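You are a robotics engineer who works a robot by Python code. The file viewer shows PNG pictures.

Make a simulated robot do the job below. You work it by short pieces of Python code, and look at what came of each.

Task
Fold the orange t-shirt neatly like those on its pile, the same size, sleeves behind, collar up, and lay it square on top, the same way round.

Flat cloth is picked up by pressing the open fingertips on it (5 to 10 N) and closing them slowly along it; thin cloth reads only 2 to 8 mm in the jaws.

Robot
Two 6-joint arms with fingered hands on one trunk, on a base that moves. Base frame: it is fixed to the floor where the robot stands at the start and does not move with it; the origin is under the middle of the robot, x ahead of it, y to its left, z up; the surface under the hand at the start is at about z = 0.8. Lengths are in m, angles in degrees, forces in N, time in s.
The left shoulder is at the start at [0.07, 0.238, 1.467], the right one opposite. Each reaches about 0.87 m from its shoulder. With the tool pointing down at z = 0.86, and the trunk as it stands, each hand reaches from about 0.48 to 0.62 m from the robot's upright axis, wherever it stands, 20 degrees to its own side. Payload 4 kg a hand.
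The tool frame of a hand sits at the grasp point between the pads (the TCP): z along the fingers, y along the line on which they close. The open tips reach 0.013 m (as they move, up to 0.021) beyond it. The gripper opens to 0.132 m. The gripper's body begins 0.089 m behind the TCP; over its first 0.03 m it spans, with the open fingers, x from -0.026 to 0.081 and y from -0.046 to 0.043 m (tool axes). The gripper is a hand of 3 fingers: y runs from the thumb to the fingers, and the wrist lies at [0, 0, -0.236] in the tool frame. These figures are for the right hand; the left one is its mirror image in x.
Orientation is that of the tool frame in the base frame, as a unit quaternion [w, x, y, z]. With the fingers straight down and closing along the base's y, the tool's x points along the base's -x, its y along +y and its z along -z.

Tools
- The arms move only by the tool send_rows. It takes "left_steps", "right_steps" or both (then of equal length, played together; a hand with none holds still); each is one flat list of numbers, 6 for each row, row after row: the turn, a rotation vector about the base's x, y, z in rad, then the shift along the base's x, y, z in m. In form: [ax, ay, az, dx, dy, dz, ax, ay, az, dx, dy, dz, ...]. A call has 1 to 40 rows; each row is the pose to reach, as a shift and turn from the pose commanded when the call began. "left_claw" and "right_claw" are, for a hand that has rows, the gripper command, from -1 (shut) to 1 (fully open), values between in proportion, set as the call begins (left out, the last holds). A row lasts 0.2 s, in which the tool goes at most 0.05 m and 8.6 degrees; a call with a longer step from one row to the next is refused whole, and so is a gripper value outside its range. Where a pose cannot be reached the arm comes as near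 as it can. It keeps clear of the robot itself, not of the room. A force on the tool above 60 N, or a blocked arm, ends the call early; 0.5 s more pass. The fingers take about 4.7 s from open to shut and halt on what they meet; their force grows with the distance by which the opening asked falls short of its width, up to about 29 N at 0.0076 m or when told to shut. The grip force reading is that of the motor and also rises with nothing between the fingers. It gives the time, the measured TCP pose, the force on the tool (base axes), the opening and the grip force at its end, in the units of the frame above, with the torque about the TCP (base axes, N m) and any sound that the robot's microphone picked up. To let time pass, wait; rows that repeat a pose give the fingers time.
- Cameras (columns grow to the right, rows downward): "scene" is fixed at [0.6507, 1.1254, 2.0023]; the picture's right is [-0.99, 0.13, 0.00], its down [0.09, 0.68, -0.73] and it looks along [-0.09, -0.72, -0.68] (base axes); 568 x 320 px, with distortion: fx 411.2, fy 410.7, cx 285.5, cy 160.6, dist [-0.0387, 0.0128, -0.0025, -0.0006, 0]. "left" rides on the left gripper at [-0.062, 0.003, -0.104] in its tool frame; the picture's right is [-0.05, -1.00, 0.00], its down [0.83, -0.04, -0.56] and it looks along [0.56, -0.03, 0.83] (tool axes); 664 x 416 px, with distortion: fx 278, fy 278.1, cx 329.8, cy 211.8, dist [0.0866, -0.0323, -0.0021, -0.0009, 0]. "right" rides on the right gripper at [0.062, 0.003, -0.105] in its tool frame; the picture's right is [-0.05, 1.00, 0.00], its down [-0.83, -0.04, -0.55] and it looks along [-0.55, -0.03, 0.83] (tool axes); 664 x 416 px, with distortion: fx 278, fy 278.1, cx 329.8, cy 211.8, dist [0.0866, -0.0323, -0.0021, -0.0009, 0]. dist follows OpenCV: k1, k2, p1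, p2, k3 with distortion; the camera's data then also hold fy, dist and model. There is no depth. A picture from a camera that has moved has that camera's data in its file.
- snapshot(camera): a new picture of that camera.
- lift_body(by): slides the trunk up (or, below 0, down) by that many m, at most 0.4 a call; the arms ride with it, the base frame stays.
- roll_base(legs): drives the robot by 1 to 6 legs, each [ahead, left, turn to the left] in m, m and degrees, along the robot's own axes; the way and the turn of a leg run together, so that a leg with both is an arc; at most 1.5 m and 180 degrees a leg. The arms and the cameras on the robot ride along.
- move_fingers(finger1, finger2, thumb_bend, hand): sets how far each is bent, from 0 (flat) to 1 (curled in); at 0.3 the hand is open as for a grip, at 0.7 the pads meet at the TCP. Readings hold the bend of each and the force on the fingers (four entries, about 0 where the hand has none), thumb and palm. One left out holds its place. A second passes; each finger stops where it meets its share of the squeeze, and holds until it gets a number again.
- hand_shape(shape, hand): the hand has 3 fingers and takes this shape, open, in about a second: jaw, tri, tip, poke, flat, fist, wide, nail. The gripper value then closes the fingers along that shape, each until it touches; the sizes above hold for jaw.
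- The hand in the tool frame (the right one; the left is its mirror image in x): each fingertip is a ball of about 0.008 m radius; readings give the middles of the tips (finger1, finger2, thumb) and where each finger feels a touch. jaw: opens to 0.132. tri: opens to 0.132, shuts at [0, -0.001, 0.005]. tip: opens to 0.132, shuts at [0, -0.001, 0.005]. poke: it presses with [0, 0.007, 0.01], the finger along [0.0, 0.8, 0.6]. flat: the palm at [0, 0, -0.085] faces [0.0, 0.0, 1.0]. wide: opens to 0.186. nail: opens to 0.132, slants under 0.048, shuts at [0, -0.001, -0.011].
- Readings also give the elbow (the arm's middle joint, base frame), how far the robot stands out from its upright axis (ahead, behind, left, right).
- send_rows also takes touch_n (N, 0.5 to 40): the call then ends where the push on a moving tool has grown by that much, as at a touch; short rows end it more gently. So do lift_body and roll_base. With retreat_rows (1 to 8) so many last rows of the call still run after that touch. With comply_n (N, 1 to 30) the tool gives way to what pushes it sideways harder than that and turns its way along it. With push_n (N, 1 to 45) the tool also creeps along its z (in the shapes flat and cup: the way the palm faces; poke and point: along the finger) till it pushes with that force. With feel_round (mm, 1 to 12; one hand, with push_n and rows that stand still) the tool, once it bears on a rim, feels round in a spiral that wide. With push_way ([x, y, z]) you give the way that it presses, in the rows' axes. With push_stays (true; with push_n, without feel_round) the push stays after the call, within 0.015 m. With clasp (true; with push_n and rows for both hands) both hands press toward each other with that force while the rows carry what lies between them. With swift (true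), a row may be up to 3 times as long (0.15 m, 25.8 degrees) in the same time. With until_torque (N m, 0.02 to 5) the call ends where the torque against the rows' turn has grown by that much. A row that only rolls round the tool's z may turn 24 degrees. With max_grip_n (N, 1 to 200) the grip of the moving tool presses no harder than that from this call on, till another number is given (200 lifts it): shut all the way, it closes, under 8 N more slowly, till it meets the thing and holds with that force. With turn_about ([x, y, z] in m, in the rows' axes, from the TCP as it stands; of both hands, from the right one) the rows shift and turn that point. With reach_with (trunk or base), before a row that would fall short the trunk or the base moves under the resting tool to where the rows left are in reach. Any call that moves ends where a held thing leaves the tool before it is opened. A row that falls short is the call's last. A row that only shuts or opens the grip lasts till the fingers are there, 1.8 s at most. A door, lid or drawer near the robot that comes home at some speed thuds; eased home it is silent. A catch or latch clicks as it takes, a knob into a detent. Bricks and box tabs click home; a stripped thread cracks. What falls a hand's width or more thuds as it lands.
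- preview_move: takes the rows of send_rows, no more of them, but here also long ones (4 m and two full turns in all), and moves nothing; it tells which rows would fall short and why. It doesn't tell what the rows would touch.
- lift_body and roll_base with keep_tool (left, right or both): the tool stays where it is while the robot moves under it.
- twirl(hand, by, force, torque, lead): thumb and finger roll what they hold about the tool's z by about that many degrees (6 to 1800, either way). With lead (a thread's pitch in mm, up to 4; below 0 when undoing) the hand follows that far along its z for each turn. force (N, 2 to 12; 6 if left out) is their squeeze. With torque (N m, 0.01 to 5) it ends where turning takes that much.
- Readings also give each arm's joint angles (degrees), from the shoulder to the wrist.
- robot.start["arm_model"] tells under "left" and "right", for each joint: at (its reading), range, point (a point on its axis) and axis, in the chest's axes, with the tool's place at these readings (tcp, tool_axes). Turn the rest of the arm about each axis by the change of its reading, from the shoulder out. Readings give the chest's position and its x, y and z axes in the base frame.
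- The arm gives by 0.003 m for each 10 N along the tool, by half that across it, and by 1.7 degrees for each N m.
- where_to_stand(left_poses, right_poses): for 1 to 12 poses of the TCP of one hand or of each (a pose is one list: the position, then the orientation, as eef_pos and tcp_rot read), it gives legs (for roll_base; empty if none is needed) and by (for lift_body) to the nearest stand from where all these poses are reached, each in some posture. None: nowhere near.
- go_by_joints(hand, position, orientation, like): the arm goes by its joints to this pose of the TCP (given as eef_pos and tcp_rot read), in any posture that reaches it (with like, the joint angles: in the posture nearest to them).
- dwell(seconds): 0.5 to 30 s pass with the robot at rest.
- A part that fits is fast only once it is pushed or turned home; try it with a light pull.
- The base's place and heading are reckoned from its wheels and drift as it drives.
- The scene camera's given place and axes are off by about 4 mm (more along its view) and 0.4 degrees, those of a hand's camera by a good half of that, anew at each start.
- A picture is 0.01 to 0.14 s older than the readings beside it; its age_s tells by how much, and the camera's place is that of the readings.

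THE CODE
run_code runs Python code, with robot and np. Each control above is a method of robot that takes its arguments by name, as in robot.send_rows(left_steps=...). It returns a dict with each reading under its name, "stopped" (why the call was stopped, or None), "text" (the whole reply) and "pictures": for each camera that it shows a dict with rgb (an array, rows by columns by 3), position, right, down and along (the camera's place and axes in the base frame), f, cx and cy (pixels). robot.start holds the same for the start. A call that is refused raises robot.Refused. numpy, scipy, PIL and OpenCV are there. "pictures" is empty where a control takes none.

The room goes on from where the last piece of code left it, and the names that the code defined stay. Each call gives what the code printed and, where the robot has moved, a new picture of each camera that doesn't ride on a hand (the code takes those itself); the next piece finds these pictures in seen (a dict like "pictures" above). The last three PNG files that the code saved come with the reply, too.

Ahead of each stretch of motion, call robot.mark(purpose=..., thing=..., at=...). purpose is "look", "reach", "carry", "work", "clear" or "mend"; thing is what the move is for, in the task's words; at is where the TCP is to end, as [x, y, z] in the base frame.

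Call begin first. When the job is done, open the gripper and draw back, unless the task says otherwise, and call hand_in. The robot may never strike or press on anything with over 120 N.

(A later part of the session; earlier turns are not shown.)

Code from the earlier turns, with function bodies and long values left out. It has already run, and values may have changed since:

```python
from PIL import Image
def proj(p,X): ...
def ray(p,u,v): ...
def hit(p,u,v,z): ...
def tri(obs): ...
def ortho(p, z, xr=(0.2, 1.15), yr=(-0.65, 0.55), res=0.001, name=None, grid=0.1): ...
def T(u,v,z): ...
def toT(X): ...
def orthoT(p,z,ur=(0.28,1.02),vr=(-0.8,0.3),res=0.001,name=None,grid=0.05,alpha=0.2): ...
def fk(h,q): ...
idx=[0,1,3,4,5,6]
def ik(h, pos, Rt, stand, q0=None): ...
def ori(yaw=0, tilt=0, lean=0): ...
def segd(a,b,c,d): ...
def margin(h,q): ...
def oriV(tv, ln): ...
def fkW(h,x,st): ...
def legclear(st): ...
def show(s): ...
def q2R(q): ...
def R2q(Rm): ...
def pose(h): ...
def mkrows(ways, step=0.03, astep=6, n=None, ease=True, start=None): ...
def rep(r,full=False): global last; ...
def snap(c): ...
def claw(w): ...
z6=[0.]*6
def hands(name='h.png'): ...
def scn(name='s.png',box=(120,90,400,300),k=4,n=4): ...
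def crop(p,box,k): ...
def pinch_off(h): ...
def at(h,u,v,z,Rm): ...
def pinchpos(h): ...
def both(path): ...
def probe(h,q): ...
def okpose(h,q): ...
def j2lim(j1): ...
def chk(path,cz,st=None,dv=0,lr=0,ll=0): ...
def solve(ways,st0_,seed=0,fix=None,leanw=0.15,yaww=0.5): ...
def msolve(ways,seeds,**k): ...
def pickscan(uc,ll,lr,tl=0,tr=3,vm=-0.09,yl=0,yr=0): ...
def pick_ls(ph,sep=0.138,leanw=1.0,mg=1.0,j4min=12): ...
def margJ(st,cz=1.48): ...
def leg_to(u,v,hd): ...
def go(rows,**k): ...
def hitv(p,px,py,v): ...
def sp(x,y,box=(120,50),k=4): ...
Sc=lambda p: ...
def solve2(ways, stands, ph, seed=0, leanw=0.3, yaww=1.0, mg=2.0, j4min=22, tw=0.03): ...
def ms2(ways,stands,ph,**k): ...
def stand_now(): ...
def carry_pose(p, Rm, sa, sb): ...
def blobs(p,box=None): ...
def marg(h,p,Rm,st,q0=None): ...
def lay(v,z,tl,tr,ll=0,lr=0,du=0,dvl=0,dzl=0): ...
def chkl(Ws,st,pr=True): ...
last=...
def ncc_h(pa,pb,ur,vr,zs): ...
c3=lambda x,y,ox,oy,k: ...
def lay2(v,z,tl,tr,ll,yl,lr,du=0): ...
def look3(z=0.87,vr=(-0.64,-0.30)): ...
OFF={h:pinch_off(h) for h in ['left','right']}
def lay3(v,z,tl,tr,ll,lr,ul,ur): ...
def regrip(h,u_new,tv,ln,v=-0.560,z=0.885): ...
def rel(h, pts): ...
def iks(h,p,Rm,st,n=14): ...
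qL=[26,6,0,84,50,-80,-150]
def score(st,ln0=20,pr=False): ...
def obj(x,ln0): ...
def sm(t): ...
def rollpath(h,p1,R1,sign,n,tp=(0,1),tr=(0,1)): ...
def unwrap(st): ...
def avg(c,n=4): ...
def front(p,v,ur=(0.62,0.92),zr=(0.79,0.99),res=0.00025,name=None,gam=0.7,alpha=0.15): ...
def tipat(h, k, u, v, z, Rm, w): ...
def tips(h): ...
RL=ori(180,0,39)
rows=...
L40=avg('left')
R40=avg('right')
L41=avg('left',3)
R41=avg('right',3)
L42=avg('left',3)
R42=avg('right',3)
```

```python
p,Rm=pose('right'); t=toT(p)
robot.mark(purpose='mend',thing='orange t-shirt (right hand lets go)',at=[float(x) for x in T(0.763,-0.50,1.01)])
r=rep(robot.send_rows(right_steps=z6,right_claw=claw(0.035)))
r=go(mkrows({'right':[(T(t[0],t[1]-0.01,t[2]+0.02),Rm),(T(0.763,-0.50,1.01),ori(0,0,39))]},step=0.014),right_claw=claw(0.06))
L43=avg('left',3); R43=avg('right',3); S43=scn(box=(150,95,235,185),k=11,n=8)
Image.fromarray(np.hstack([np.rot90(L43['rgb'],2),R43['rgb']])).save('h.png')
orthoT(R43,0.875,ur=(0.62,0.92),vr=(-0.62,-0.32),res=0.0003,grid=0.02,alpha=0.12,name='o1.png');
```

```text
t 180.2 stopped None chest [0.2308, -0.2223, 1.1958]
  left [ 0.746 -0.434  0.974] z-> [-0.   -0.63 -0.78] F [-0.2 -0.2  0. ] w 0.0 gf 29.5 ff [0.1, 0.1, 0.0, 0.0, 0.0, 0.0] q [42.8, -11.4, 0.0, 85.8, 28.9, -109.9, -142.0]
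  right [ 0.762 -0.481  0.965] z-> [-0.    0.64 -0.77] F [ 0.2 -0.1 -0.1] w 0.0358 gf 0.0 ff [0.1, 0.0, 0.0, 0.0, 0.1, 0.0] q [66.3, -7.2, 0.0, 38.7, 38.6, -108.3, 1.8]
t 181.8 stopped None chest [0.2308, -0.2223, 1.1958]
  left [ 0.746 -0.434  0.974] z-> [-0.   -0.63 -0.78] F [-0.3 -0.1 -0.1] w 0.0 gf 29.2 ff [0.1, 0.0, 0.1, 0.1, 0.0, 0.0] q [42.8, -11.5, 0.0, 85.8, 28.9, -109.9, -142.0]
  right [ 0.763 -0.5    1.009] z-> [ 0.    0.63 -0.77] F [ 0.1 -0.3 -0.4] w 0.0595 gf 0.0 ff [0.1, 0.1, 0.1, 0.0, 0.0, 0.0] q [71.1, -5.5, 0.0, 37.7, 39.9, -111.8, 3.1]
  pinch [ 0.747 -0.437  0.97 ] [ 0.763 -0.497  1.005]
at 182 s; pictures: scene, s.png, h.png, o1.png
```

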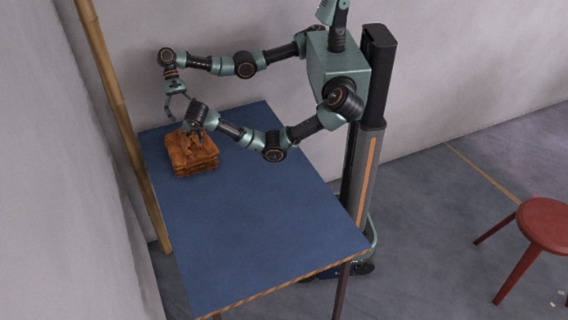

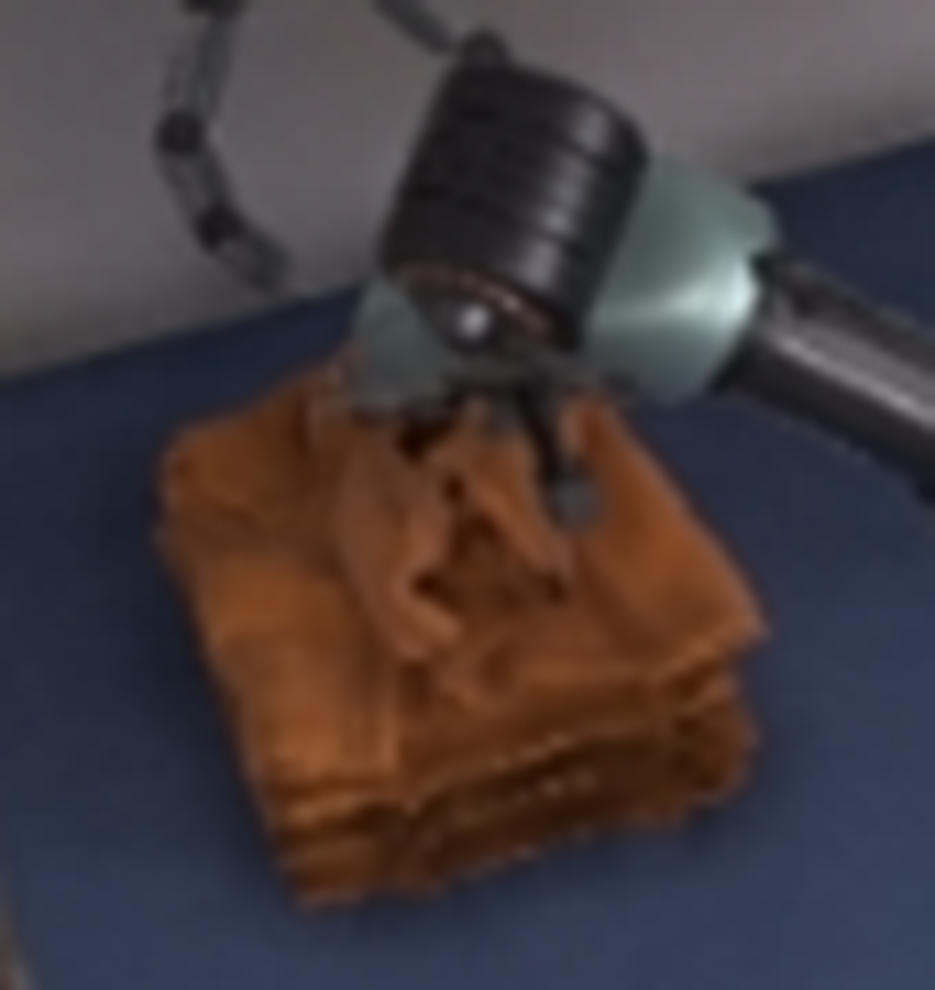

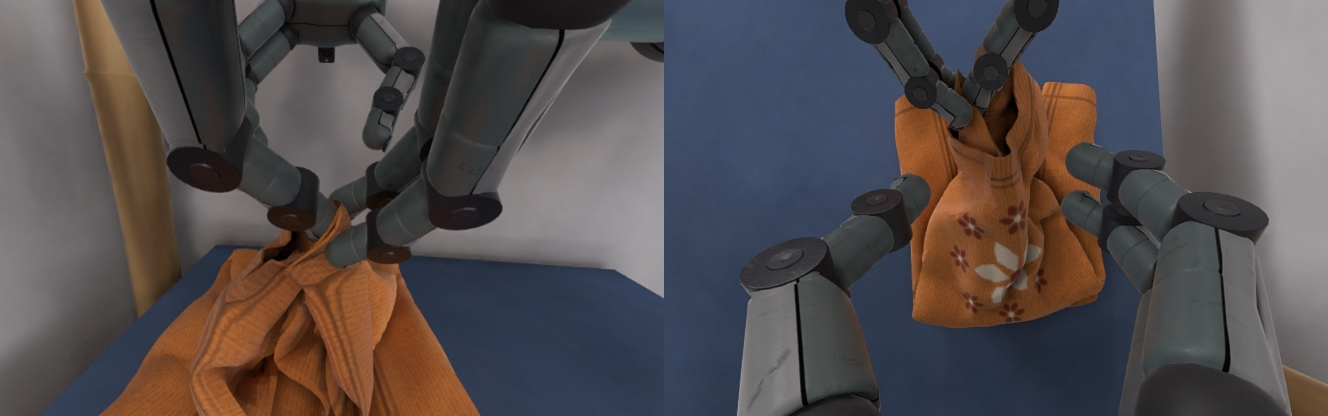

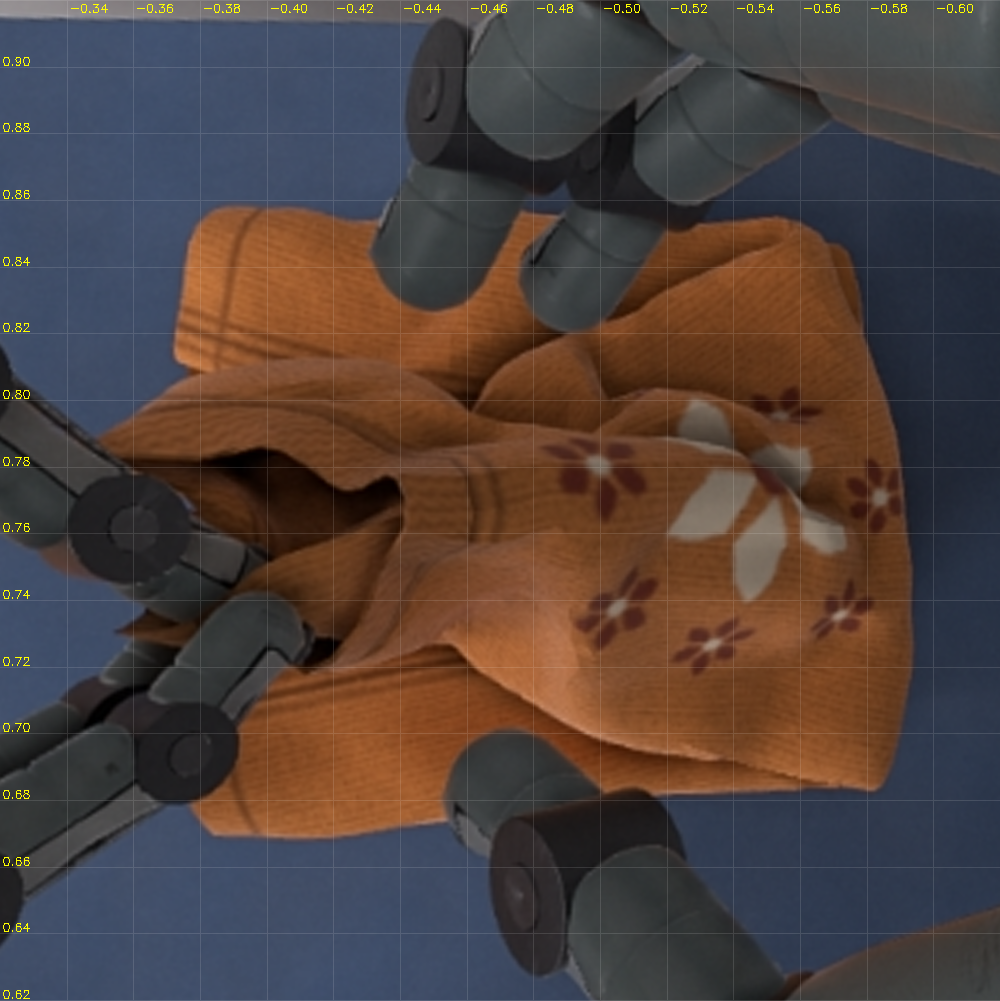

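```python
L43=avg('left',8)
im=np.rot90(L43['rgb'],2)[190:416,130:500]; im=(255*(im/255.)**0.7).astype(np.uint8)
Image.fromarray(im).resize((1480,904),Image.LANCZOS).save('c1.png')
front(L43,-0.43,name='f.png',ur=(0.67,0.87),zr=(0.86,1.0),res=0.00017);
```

```text
at 182 s; pictures: c1.png, f.png
```

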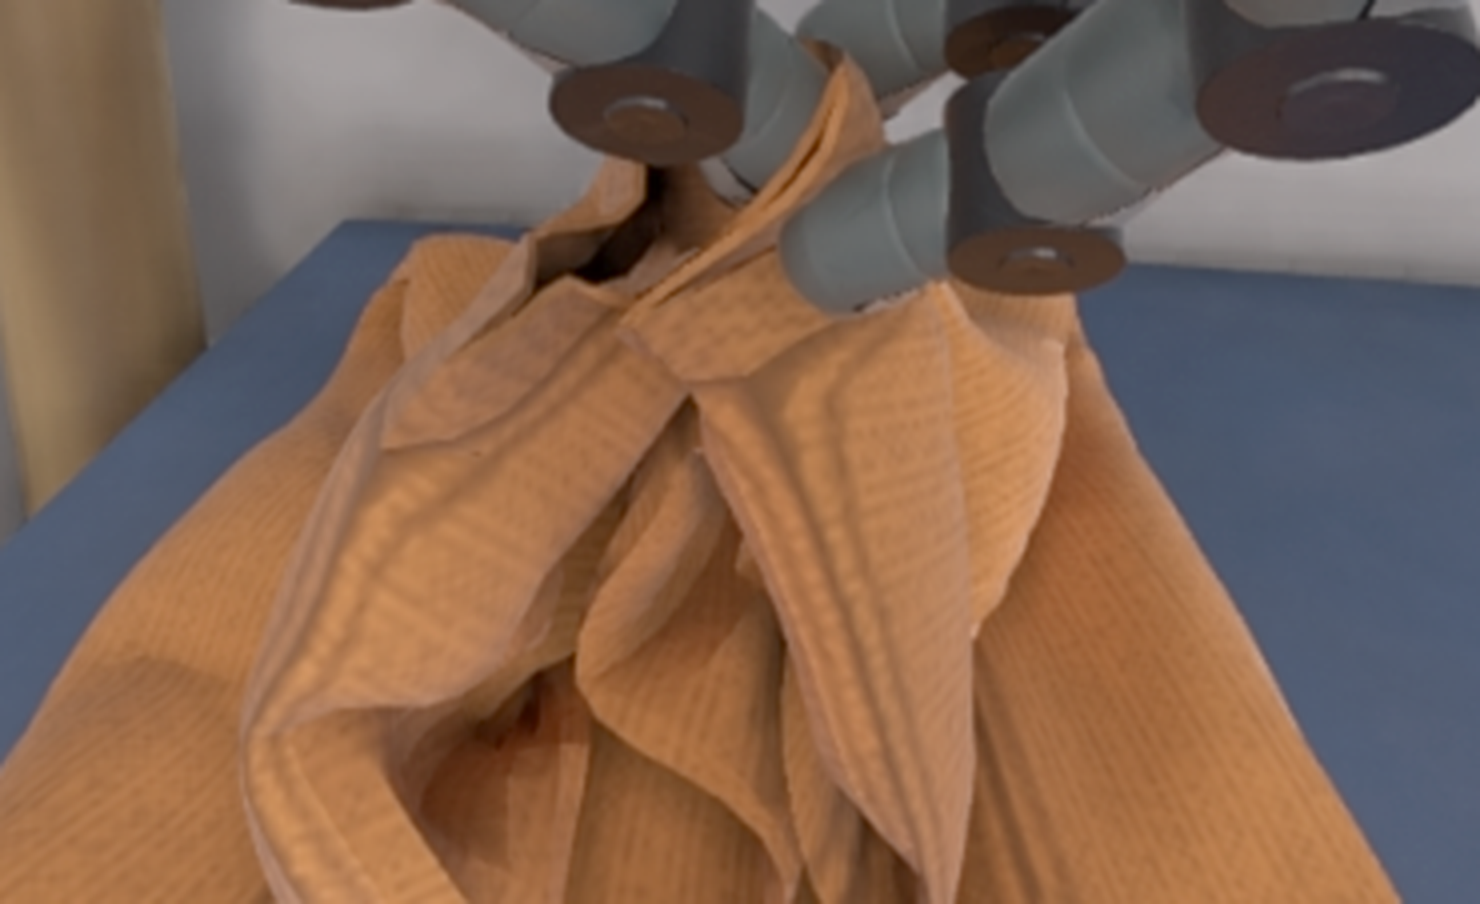

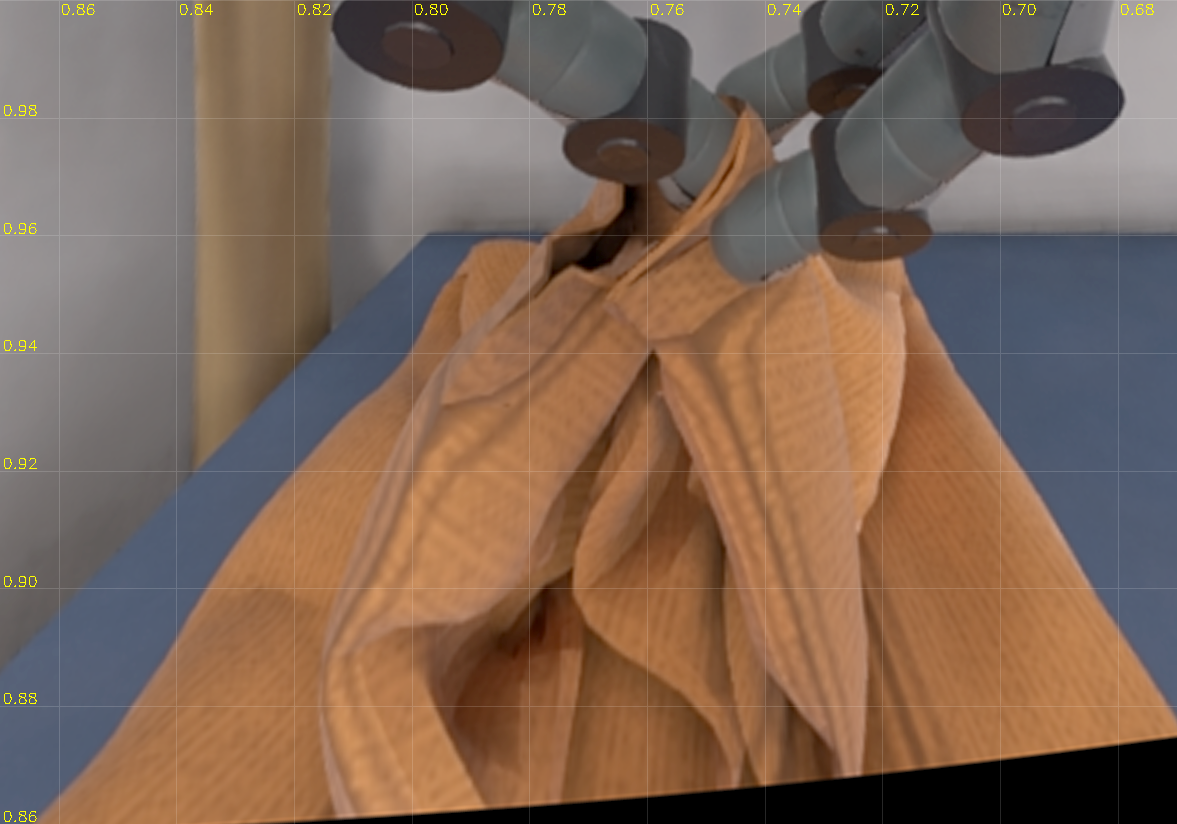

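```python
OFF['left']=pinch_off('left')
robot.mark(purpose='mend',thing='collar of the orange t-shirt (lay it down)',at=[float(x) for x in T(0.76,-0.39,0.897)])
r=go(mkrows({'left':[at('left',0.752,-0.418,0.962,ori(180,0,42)),at('left',0.757,-0.402,0.938,ori(180,0,45))]},step=0.009))
L44=avg('left',4); R44=avg('right',3)
Image.fromarray(np.hstack([np.rot90(L44['rgb'],2),R44['rgb']])).save('h.png')
front(L44,-0.41,name='f.png',ur=(0.66,0.87),zr=(0.84,0.97),res=0.00017)
orthoT(R44,0.885,ur=(0.62,0.92),vr=(-0.62,-0.32),res=0.0003,grid=0.02,alpha=0.12,name='o1.png');
```

```text
t 183.7 stopped None chest [0.2307, -0.2221, 1.1958]
  left [ 0.756 -0.399  0.942] z-> [ 0.   -0.71 -0.71] F [0. 0. 0.] w 0.0 gf 28.8 ff [0.0, 0.0, 0.0, 0.0, 0.0, 0.0] q [36.8, -3.1, 0.0, 87.5, 41.1, -103.0, -145.0]
  right [ 0.763 -0.5    1.009] z-> [ 0.    0.63 -0.77] F [ 0.3 -0.1  0. ] w 0.0595 gf 0.1 ff [0.0, 0.1, 0.0, 0.0, 0.0, 0.0] q [71.1, -5.5, 0.0, 37.7, 39.9, -111.8, 3.1]
  pinch [ 0.757 -0.402  0.938] [ 0.763 -0.497  1.005]
at 184 s; pictures: scene, h.png, f.png, o1.png
```

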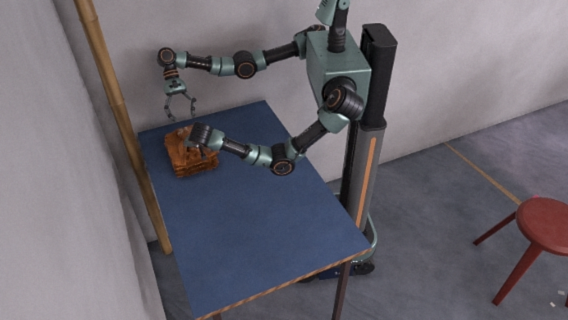

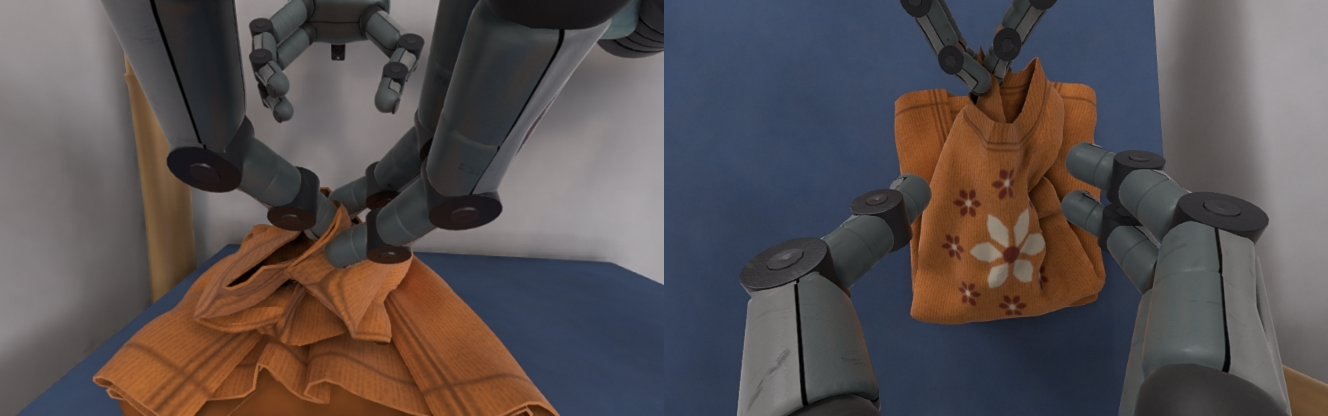

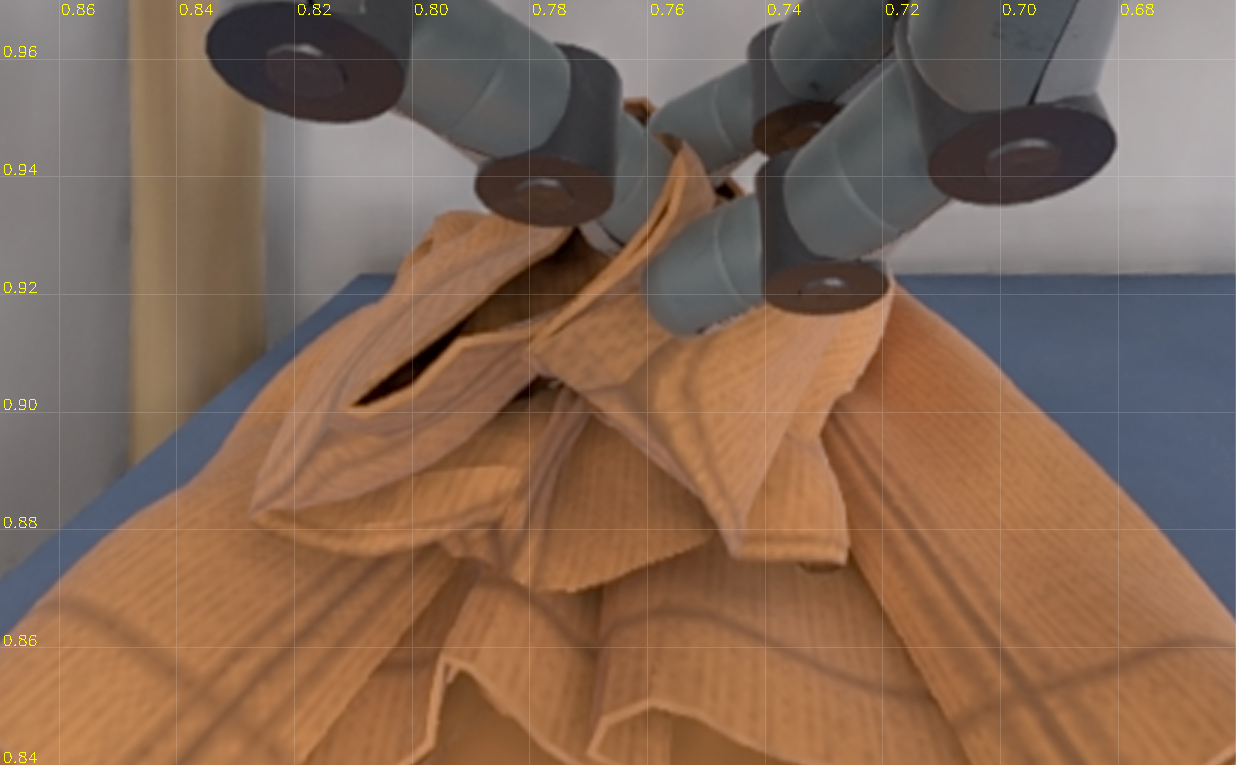

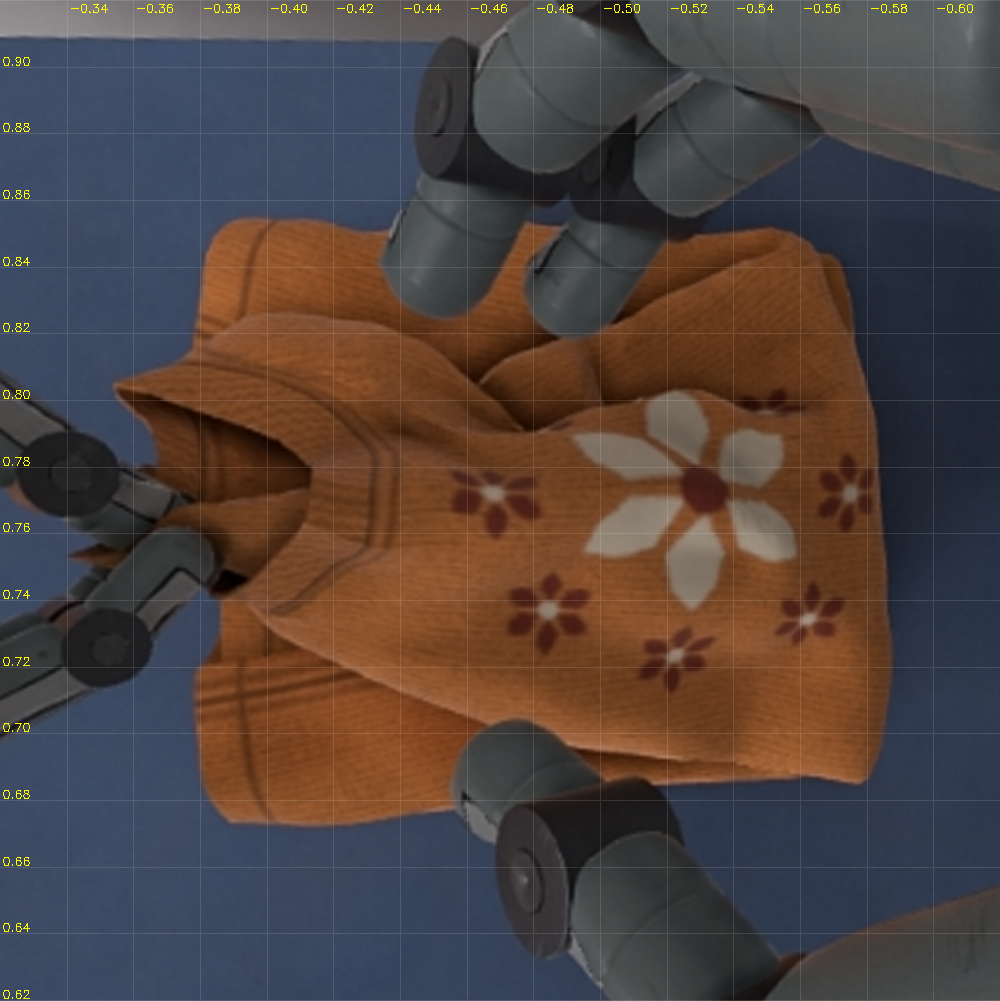

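```python
RL=ori(180,0,46)
r=go(mkrows({'left':[at('left',0.772,-0.395,0.924,RL),at('left',0.783,-0.39,0.908,RL),at('left',0.770,-0.387,0.902,RL)]},step=0.008))
L45=avg('left',4); R45=avg('right',3)
Image.fromarray(np.hstack([np.rot90(L45['rgb'],2),R45['rgb']])).save('h.png')
front(L45,-0.40,name='f.png',ur=(0.66,0.87),zr=(0.83,0.95),res=0.00017)
orthoT(R45,0.885,ur=(0.62,0.92),vr=(-0.62,-0.32),res=0.0003,grid=0.02,alpha=0.12,name='o1.png');
```

```text
t 185.8 stopped None chest [0.2306, -0.222, 1.1958]
  left [ 0.769 -0.383  0.905] z-> [-0.   -0.72 -0.7 ] F [ 0.2 -0.1  0. ] w 0.0 gf 29.3 ff [0.0, 0.0, 0.0, 0.1, 0.0, 0.1] q [35.1, 0.3, 0.0, 82.8, 44.4, -98.4, -149.0]
  right [ 0.763 -0.5    1.009] z-> [ 0.    0.63 -0.77] F [ 0.   0.1 -0.1] w 0.0595 gf 0.1 ff [0.0, 0.0, 0.0, 0.1, 0.0, 0.0] q [71.1, -5.5, 0.0, 37.7, 39.9, -111.8, 3.1]
  pinch [ 0.77  -0.387  0.902] [ 0.763 -0.497  1.005]
at 186 s; pictures: scene, h.png, f.png, o1.png
```

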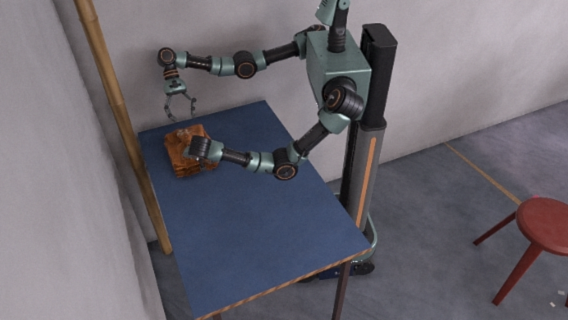

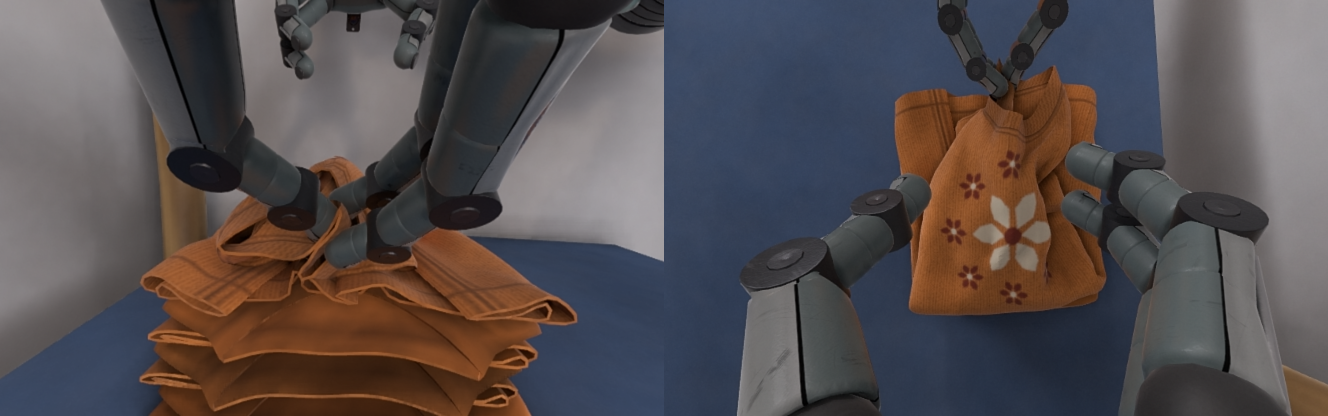

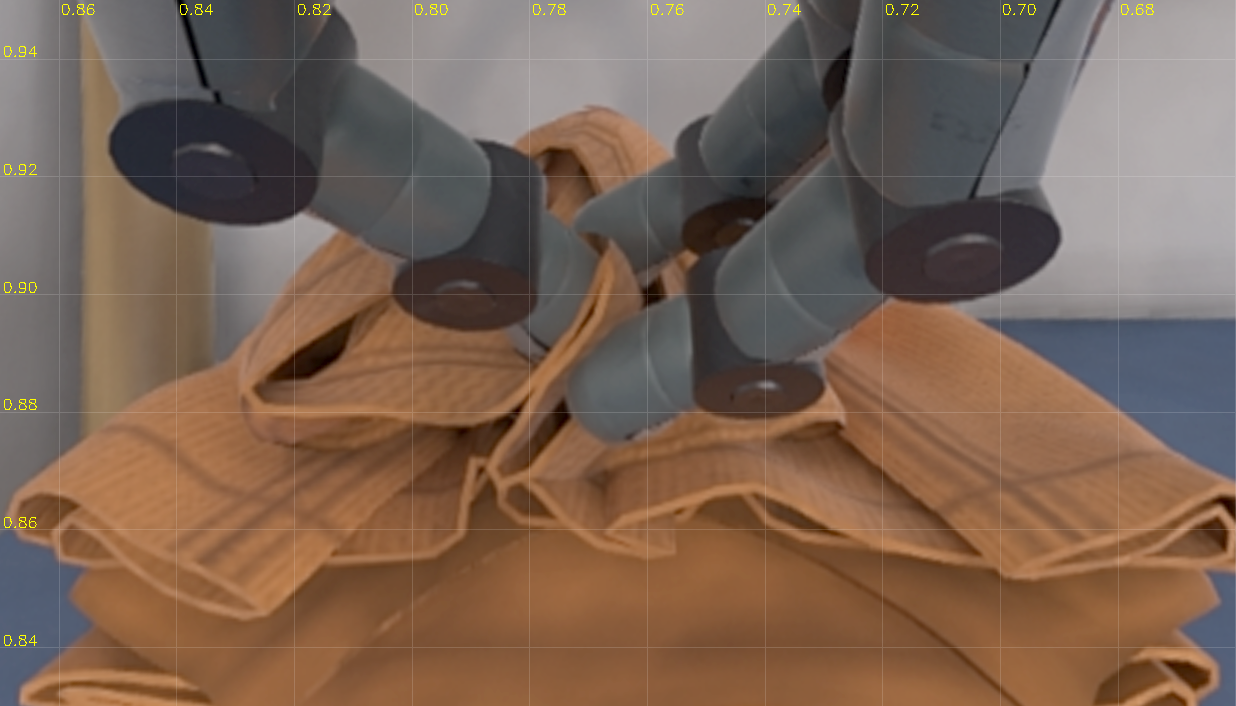

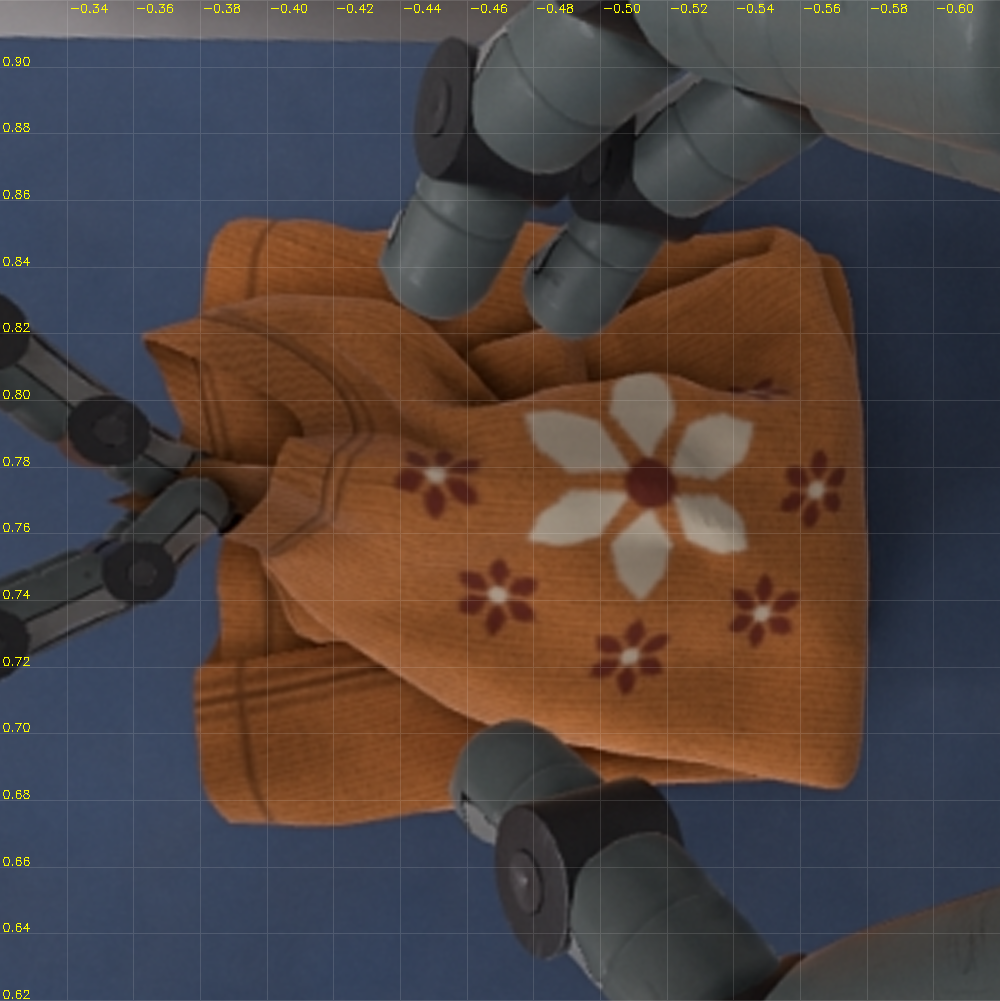

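```python
r=rep(robot.send_rows(left_steps=z6,left_claw=claw(0.06)))
p,Rm=pose('left'); t=toT(p)
r=go(mkrows({'left':[(T(t[0]-0.002,t[1]+0.015,t[2]+0.012),Rm),(T(0.755,-0.325,0.925),ori(180,0,46))]},step=0.015))
L46=avg('left',4); R46=avg('right',3)
Image.fromarray(np.hstack([np.rot90(L46['rgb'],2),R46['rgb']])).save('h.png')
front(L46,-0.40,name='f.png',ur=(0.65,0.88),zr=(0.83,0.95),res=0.00017)
orthoT(R46,0.885,ur=(0.62,0.92),vr=(-0.62,-0.32),res=0.0003,grid=0.02,alpha=0.12,name='o1.png');
```

```text
t 187.1 stopped None chest [0.2307, -0.2221, 1.1958]
  left [ 0.769 -0.383  0.905] z-> [-0.   -0.72 -0.7 ] F [-0.2 -0.2  0. ] w 0.0605 gf 0.1 ff [0.0, 0.0, 0.1, 0.0, 0.0, 0.0] q [35.2, 0.3, 0.0, 82.7, 44.5, -98.4, -149.1]
  right [ 0.763 -0.5    1.009] z-> [ 0.    0.63 -0.77] F [-0.2  0.2  0. ] w 0.0595 gf 0.0 ff [0.0, 0.1, 0.1, 0.0, 0.0, 0.1] q [71.1, -5.5, 0.0, 37.7, 39.9, -111.8, 3.1]
t 188.9 stopped None chest [0.2306, -0.2218, 1.1958]
  left [ 0.754 -0.325  0.924] z-> [-0.   -0.72 -0.7 ] F [0. 0. 0.] w 0.0605 gf 0.1 ff [0.0, 0.0, 0.0, 0.1, 0.1, 0.0] q [31.6, 9.0, 0.0, 91.8, 53.9, -102.1, -144.8]
  right [ 0.763 -0.5    1.009] z-> [ 0.    0.63 -0.77] F [0.2 0.3 0. ] w 0.0595 gf 0.0 ff [0.0, 0.0, 0.0, 0.0, 0.1, 0.1] q [71.1, -5.5, 0.0, 37.6, 39.9, -111.7, 3.1]
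  pinch [ 0.755 -0.328  0.921] [ 0.763 -0.497  1.005]
at 189 s; pictures: scene, h.png, f.png, o1.png
```

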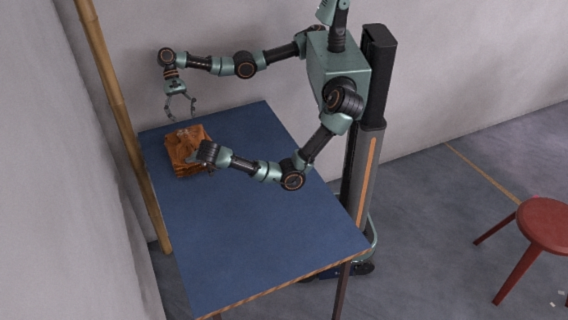

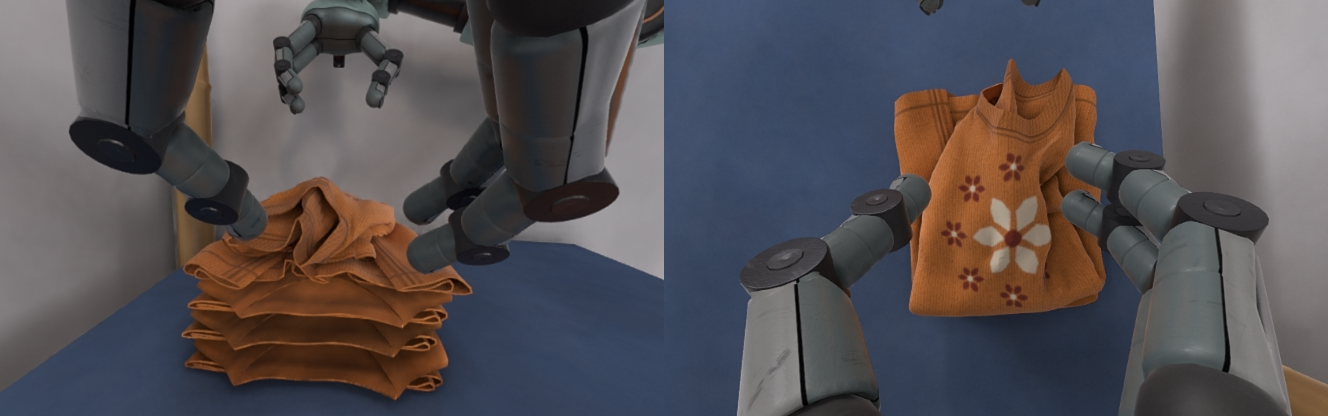

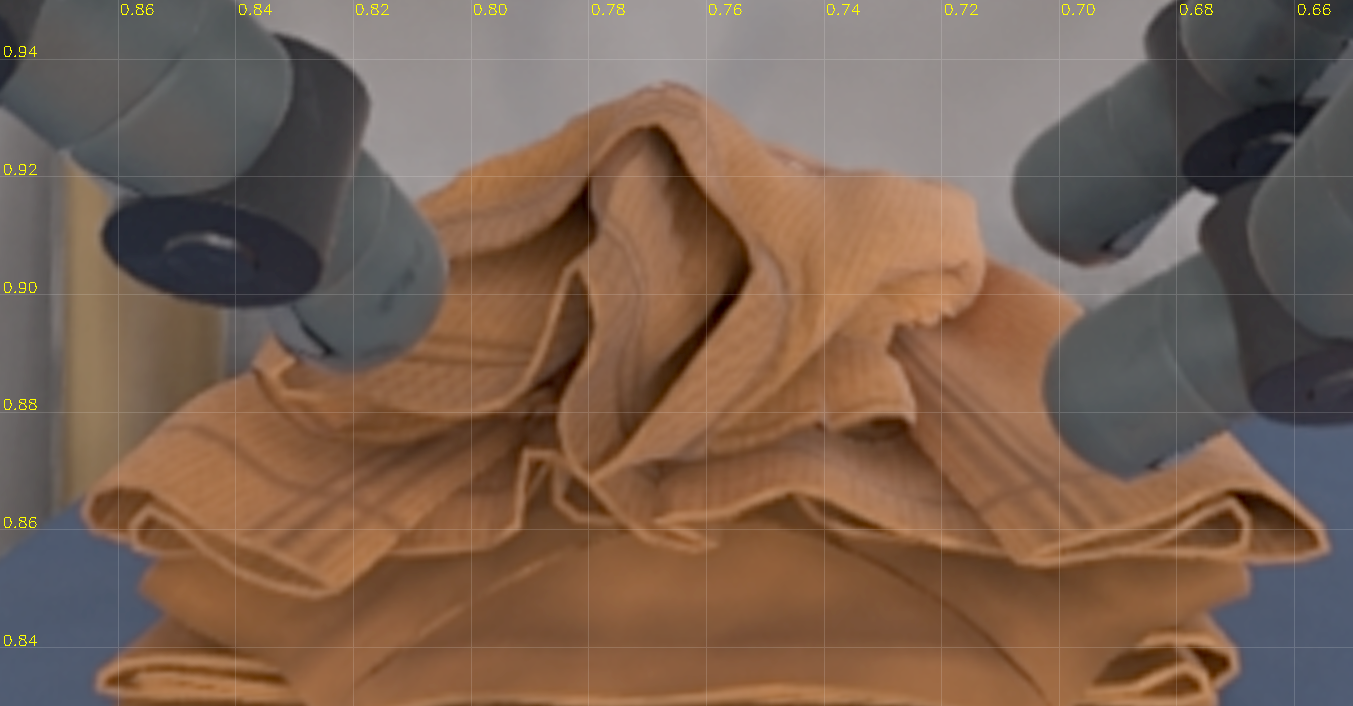

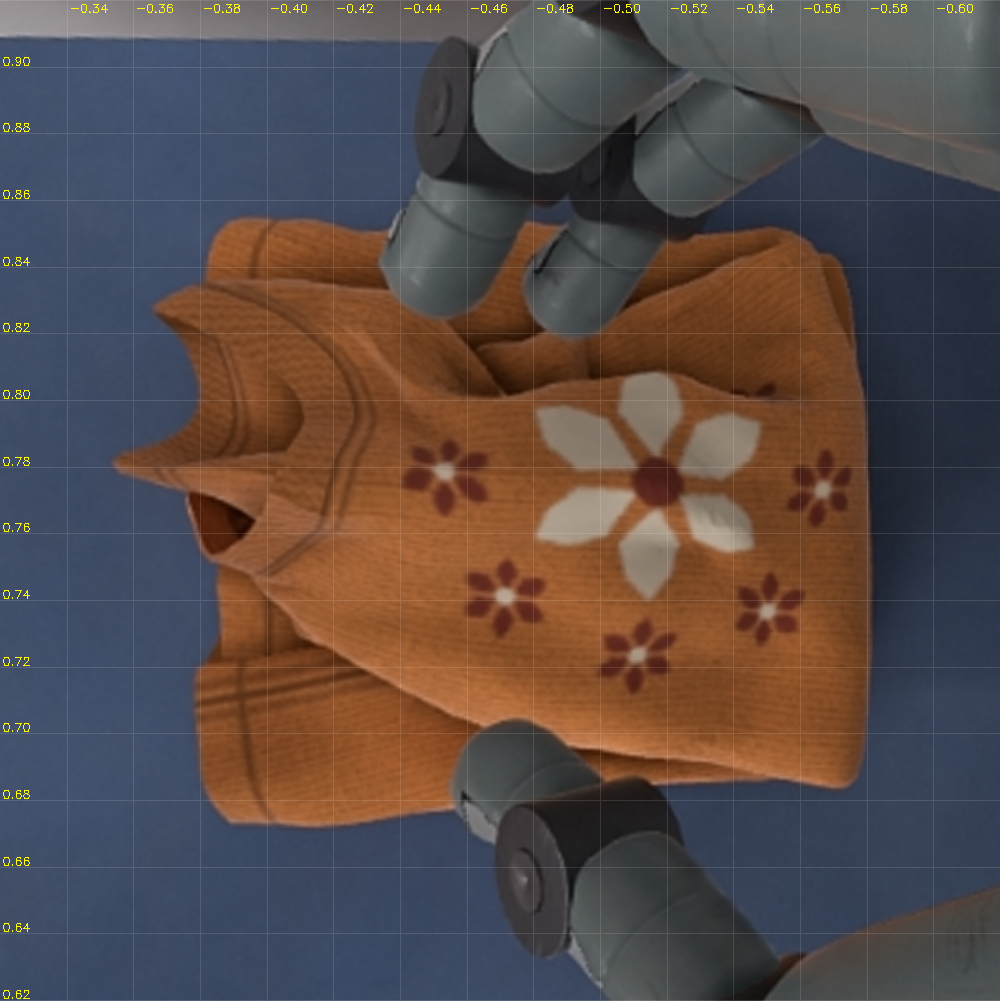

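```python
robot.mark(purpose='mend',thing='near shoulder of the orange t-shirt',at=[float(x) for x in T(0.77,-0.41,0.895)])
r=rep(robot.move_fingers(finger1=0.56,finger2=0.36,thumb_bend=0.1,hand='left')); print(last['left_fingertips'])
def tipat2(h,k,u,v,z,Rm): return T(u,v,z)-Rm@np.array(last[h+'_fingertips'][k]),Rm
RL=ori(180,-4,44)
for pp in [(0.733,-0.385,0.90),(0.737,-0.415,0.883),(0.675,-0.41,0.888)]:
    P=tipat2('left',0,*pp,RL); q,e,m,pts=marg('left',*P,stand_now(),qL); print(q[idx].round(0),round(e),round(m,1),[toT(P[0]+RL@np.array(t)).round(3) for t in last['left_fingertips']])
r=go(mkrows({'left':[tipat2('left',0,0.728,-0.378,0.903,RL)]},step=0.015))
L47=avg('left',4); R47=avg('right',3)
Image.fromarray(np.hstack([np.rot90(L47['rgb'],2),R47['rgb']])).save('h.png')
front(L47,-0.405,name='f.png',ur=(0.66,0.85),zr=(0.84,0.95),res=0.00014);
```

```text
t 190.2 stopped None chest [0.2306, -0.2218, 1.1958]
  left [ 0.755 -0.325  0.925] z-> [ 0.   -0.72 -0.69] F [-0.2  0.1 -0.2] w 0.0949 gf 0.0 ff [0.0, 0.0, 0.0, 0.1, 0.0, 0.0] q [31.4, 9.1, 0.0, 92.0, 54.0, -101.8, -145.1]
  right [ 0.763 -0.5    1.009] z-> [ 0.    0.63 -0.77] F [0.4 0.2 0. ] w 0.0595 gf 0.1 ff [0.1, 0.0, 0.0, 0.1, 0.1, 0.1] q [71.1, -5.5, 0.0, 37.6, 39.9, -111.7, 3.1]
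[[-0.0116, 0.0311, 0.0062], [0.0127, 0.0637, 0.006], [0.0003, -0.0783, 0.0022]]
[  35.   -2.   85.   39.  -98. -150.] 0 12.1 [array([ 0.733, -0.385,  0.9  ]), array([ 0.699, -0.402,  0.915]), array([ 0.841, -0.391,  0.919])]
[  36.   -6.   80.   35.  -95. -153.] 0 8.6 [array([ 0.737, -0.415,  0.883]), array([ 0.703, -0.432,  0.898]), array([ 0.845, -0.421,  0.902])]
[  26.  -10.   97.   31. -101. -150.] 0 1.6 [array([ 0.675, -0.41 ,  0.888]), array([ 0.641, -0.427,  0.903]), array([ 0.783, -0.416,  0.907])]
t 191.7 stopped None chest [0.2306, -0.2222, 1.1958]
  left [ 0.758 -0.382  0.918] z-> [ 0.05 -0.69 -0.72] F [-0.  -0.1  0.1] w 0.1094 gf 0.1 ff [0.0, 0.0, 0.0, 0.0, 0.1, 0.1] q [33.0, -1.5, 0.0, 90.0, 40.1, -100.5, -148.8]
  right [ 0.763 -0.5    1.009] z-> [ 0.    0.63 -0.77] F [-0.   0.3 -0.4] w 0.0595 gf 0.0 ff [0.0, 0.0, 0.1, 0.0, 0.1, 0.0] q [71.1, -5.5, 0.0, 37.7, 39.9, -111.8, 3.1]
  pinch [ 0.78  -0.382  0.92 ] [ 0.763 -0.497  1.005]
at 192 s; pictures: scene, h.png, f.png
```

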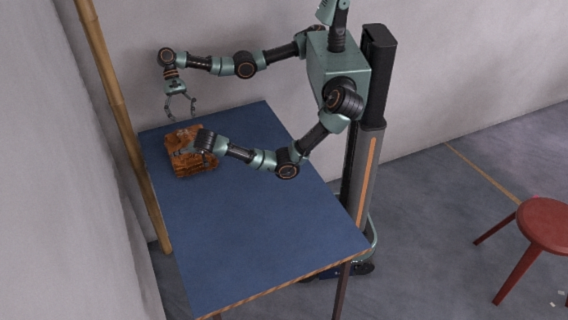

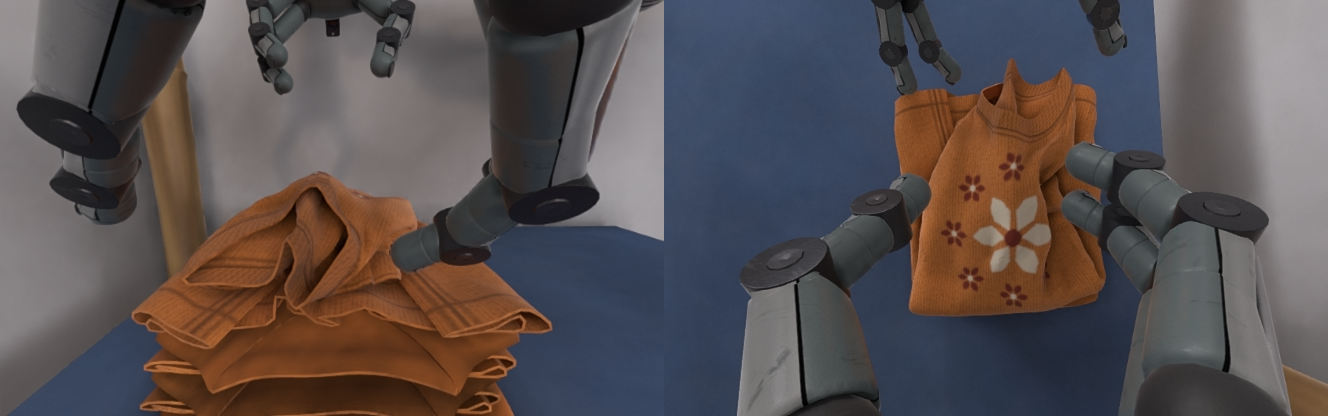

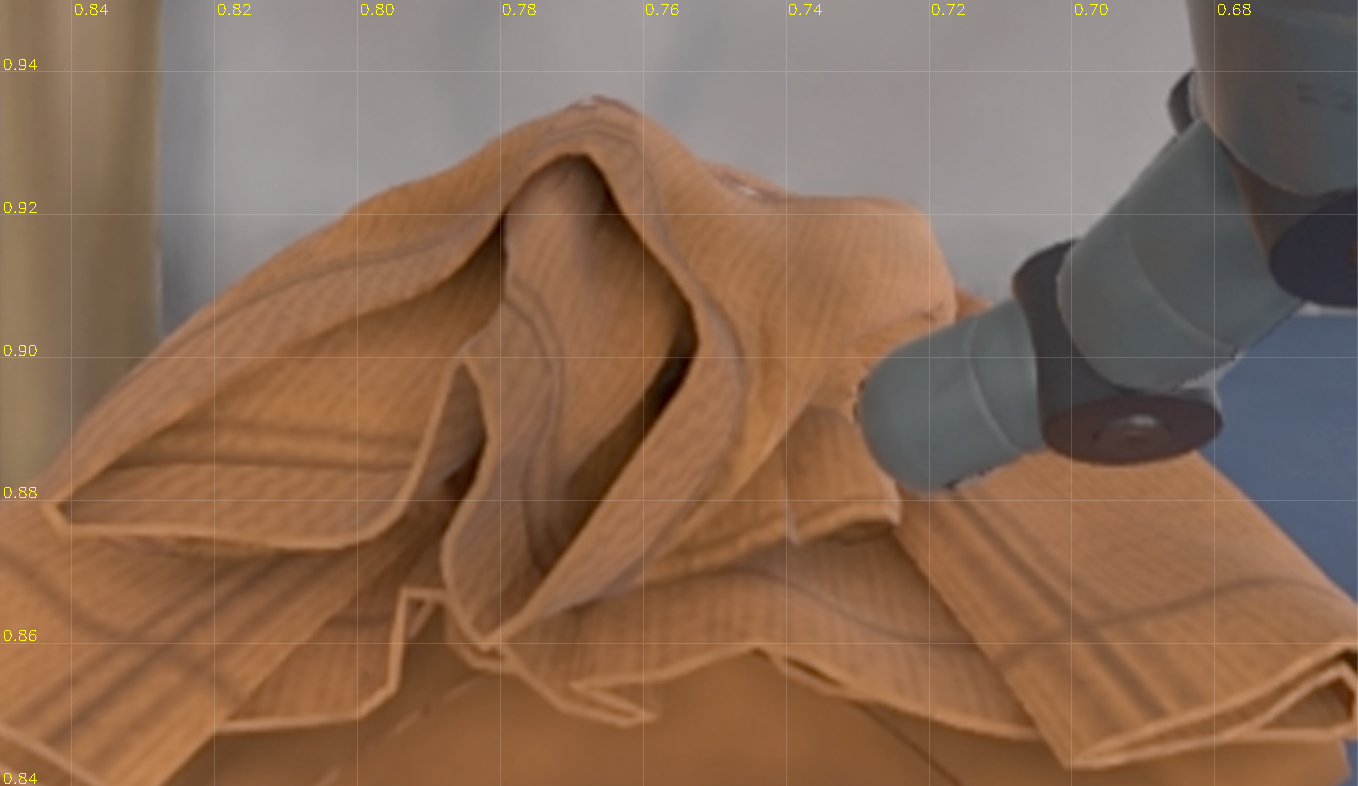

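```python
RL=ori(176,-9,44)
r=go(mkrows({'left':[tipat2('left',0,0.729,-0.405,0.894,RL),tipat2('left',0,0.734,-0.418,0.889,RL),tipat2('left',0,0.734,-0.419,0.8805,RL)]},step=0.008,astep=3)); print(tips('left'))
L48=avg('left',3); f1=front(L48,-0.415,ur=(0.65,0.85),zr=(0.84,0.95),res=0.00018)
r=go(rel('left',[(-0.003,0,0),(-0.009,0,0),(-0.016,0.0005,0.0005),(-0.022,0.001,0.001),(-0.025,0.001,0.001)])); print(tips('left'))
L49=avg('left',4); R49=avg('right',3); f2=front(L49,-0.415,ur=(0.65,0.85),zr=(0.84,0.95),res=0.00018)
Image.fromarray(np.vstack([f1,f2])).save('f.png')
Image.fromarray(np.hstack([np.rot90(L49['rgb'],2),R49['rgb']])).save('h.png')
```

```text
t 193.8 stopped None chest [0.2307, -0.2223, 1.1958]
  left [ 0.763 -0.426  0.898] z-> [ 0.07 -0.7  -0.71] F [ 0.2 -0.2  0.1] w 0.1102 gf 0.1 ff [0.0, 0.1, 0.1, 0.0, 0.0, 0.0] q [33.4, -7.4, 0.0, 84.4, 33.7, -95.0, -157.8]
  right [ 0.763 -0.5    1.009] z-> [ 0.    0.63 -0.77] F [ 0.3  0.1 -0.2] w 0.0595 gf 0.0 ff [0.0, 0.0, 0.0, 0.1, 0.0, 0.0] q [71.1, -5.5, 0.0, 37.7, 39.9, -111.8, 3.1]
  pinch [ 0.785 -0.427  0.902] [ 0.763 -0.497  1.005]
[[ 0.734 -0.419  0.881]
 [ 0.698 -0.435  0.893]
 [ 0.854 -0.427  0.917]]
t 195.3 stopped None chest [0.2306, -0.2224, 1.1958]
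  left [ 0.738 -0.425  0.898] z-> [ 0.07 -0.7  -0.71] F [ 0.2 -0.1  0.1] w 0.1101 gf 0.0 ff [0.0, 0.0, 0.1, 0.0, 0.0, 0.0] q [29.4, -9.3, 0.0, 90.9, 31.9, -97.4, -156.8]
  right [ 0.763 -0.5    1.009] z-> [ 0.    0.63 -0.77] F [ 0.2  0.3 -0.3] w 0.0595 gf 0.1 ff [0.0, 0.1, 0.0, 0.1, 0.0, 0.0] q [71.1, -5.5, 0.0, 37.6, 39.9, -111.7, 3.1]
  pinch [ 0.76  -0.426  0.902] [ 0.763 -0.497  1.005]
[[ 0.709 -0.418  0.881]
 [ 0.673 -0.434  0.893]
 [ 0.829 -0.426  0.917]]
at 195 s; pictures: scene, f.png, h.png
```

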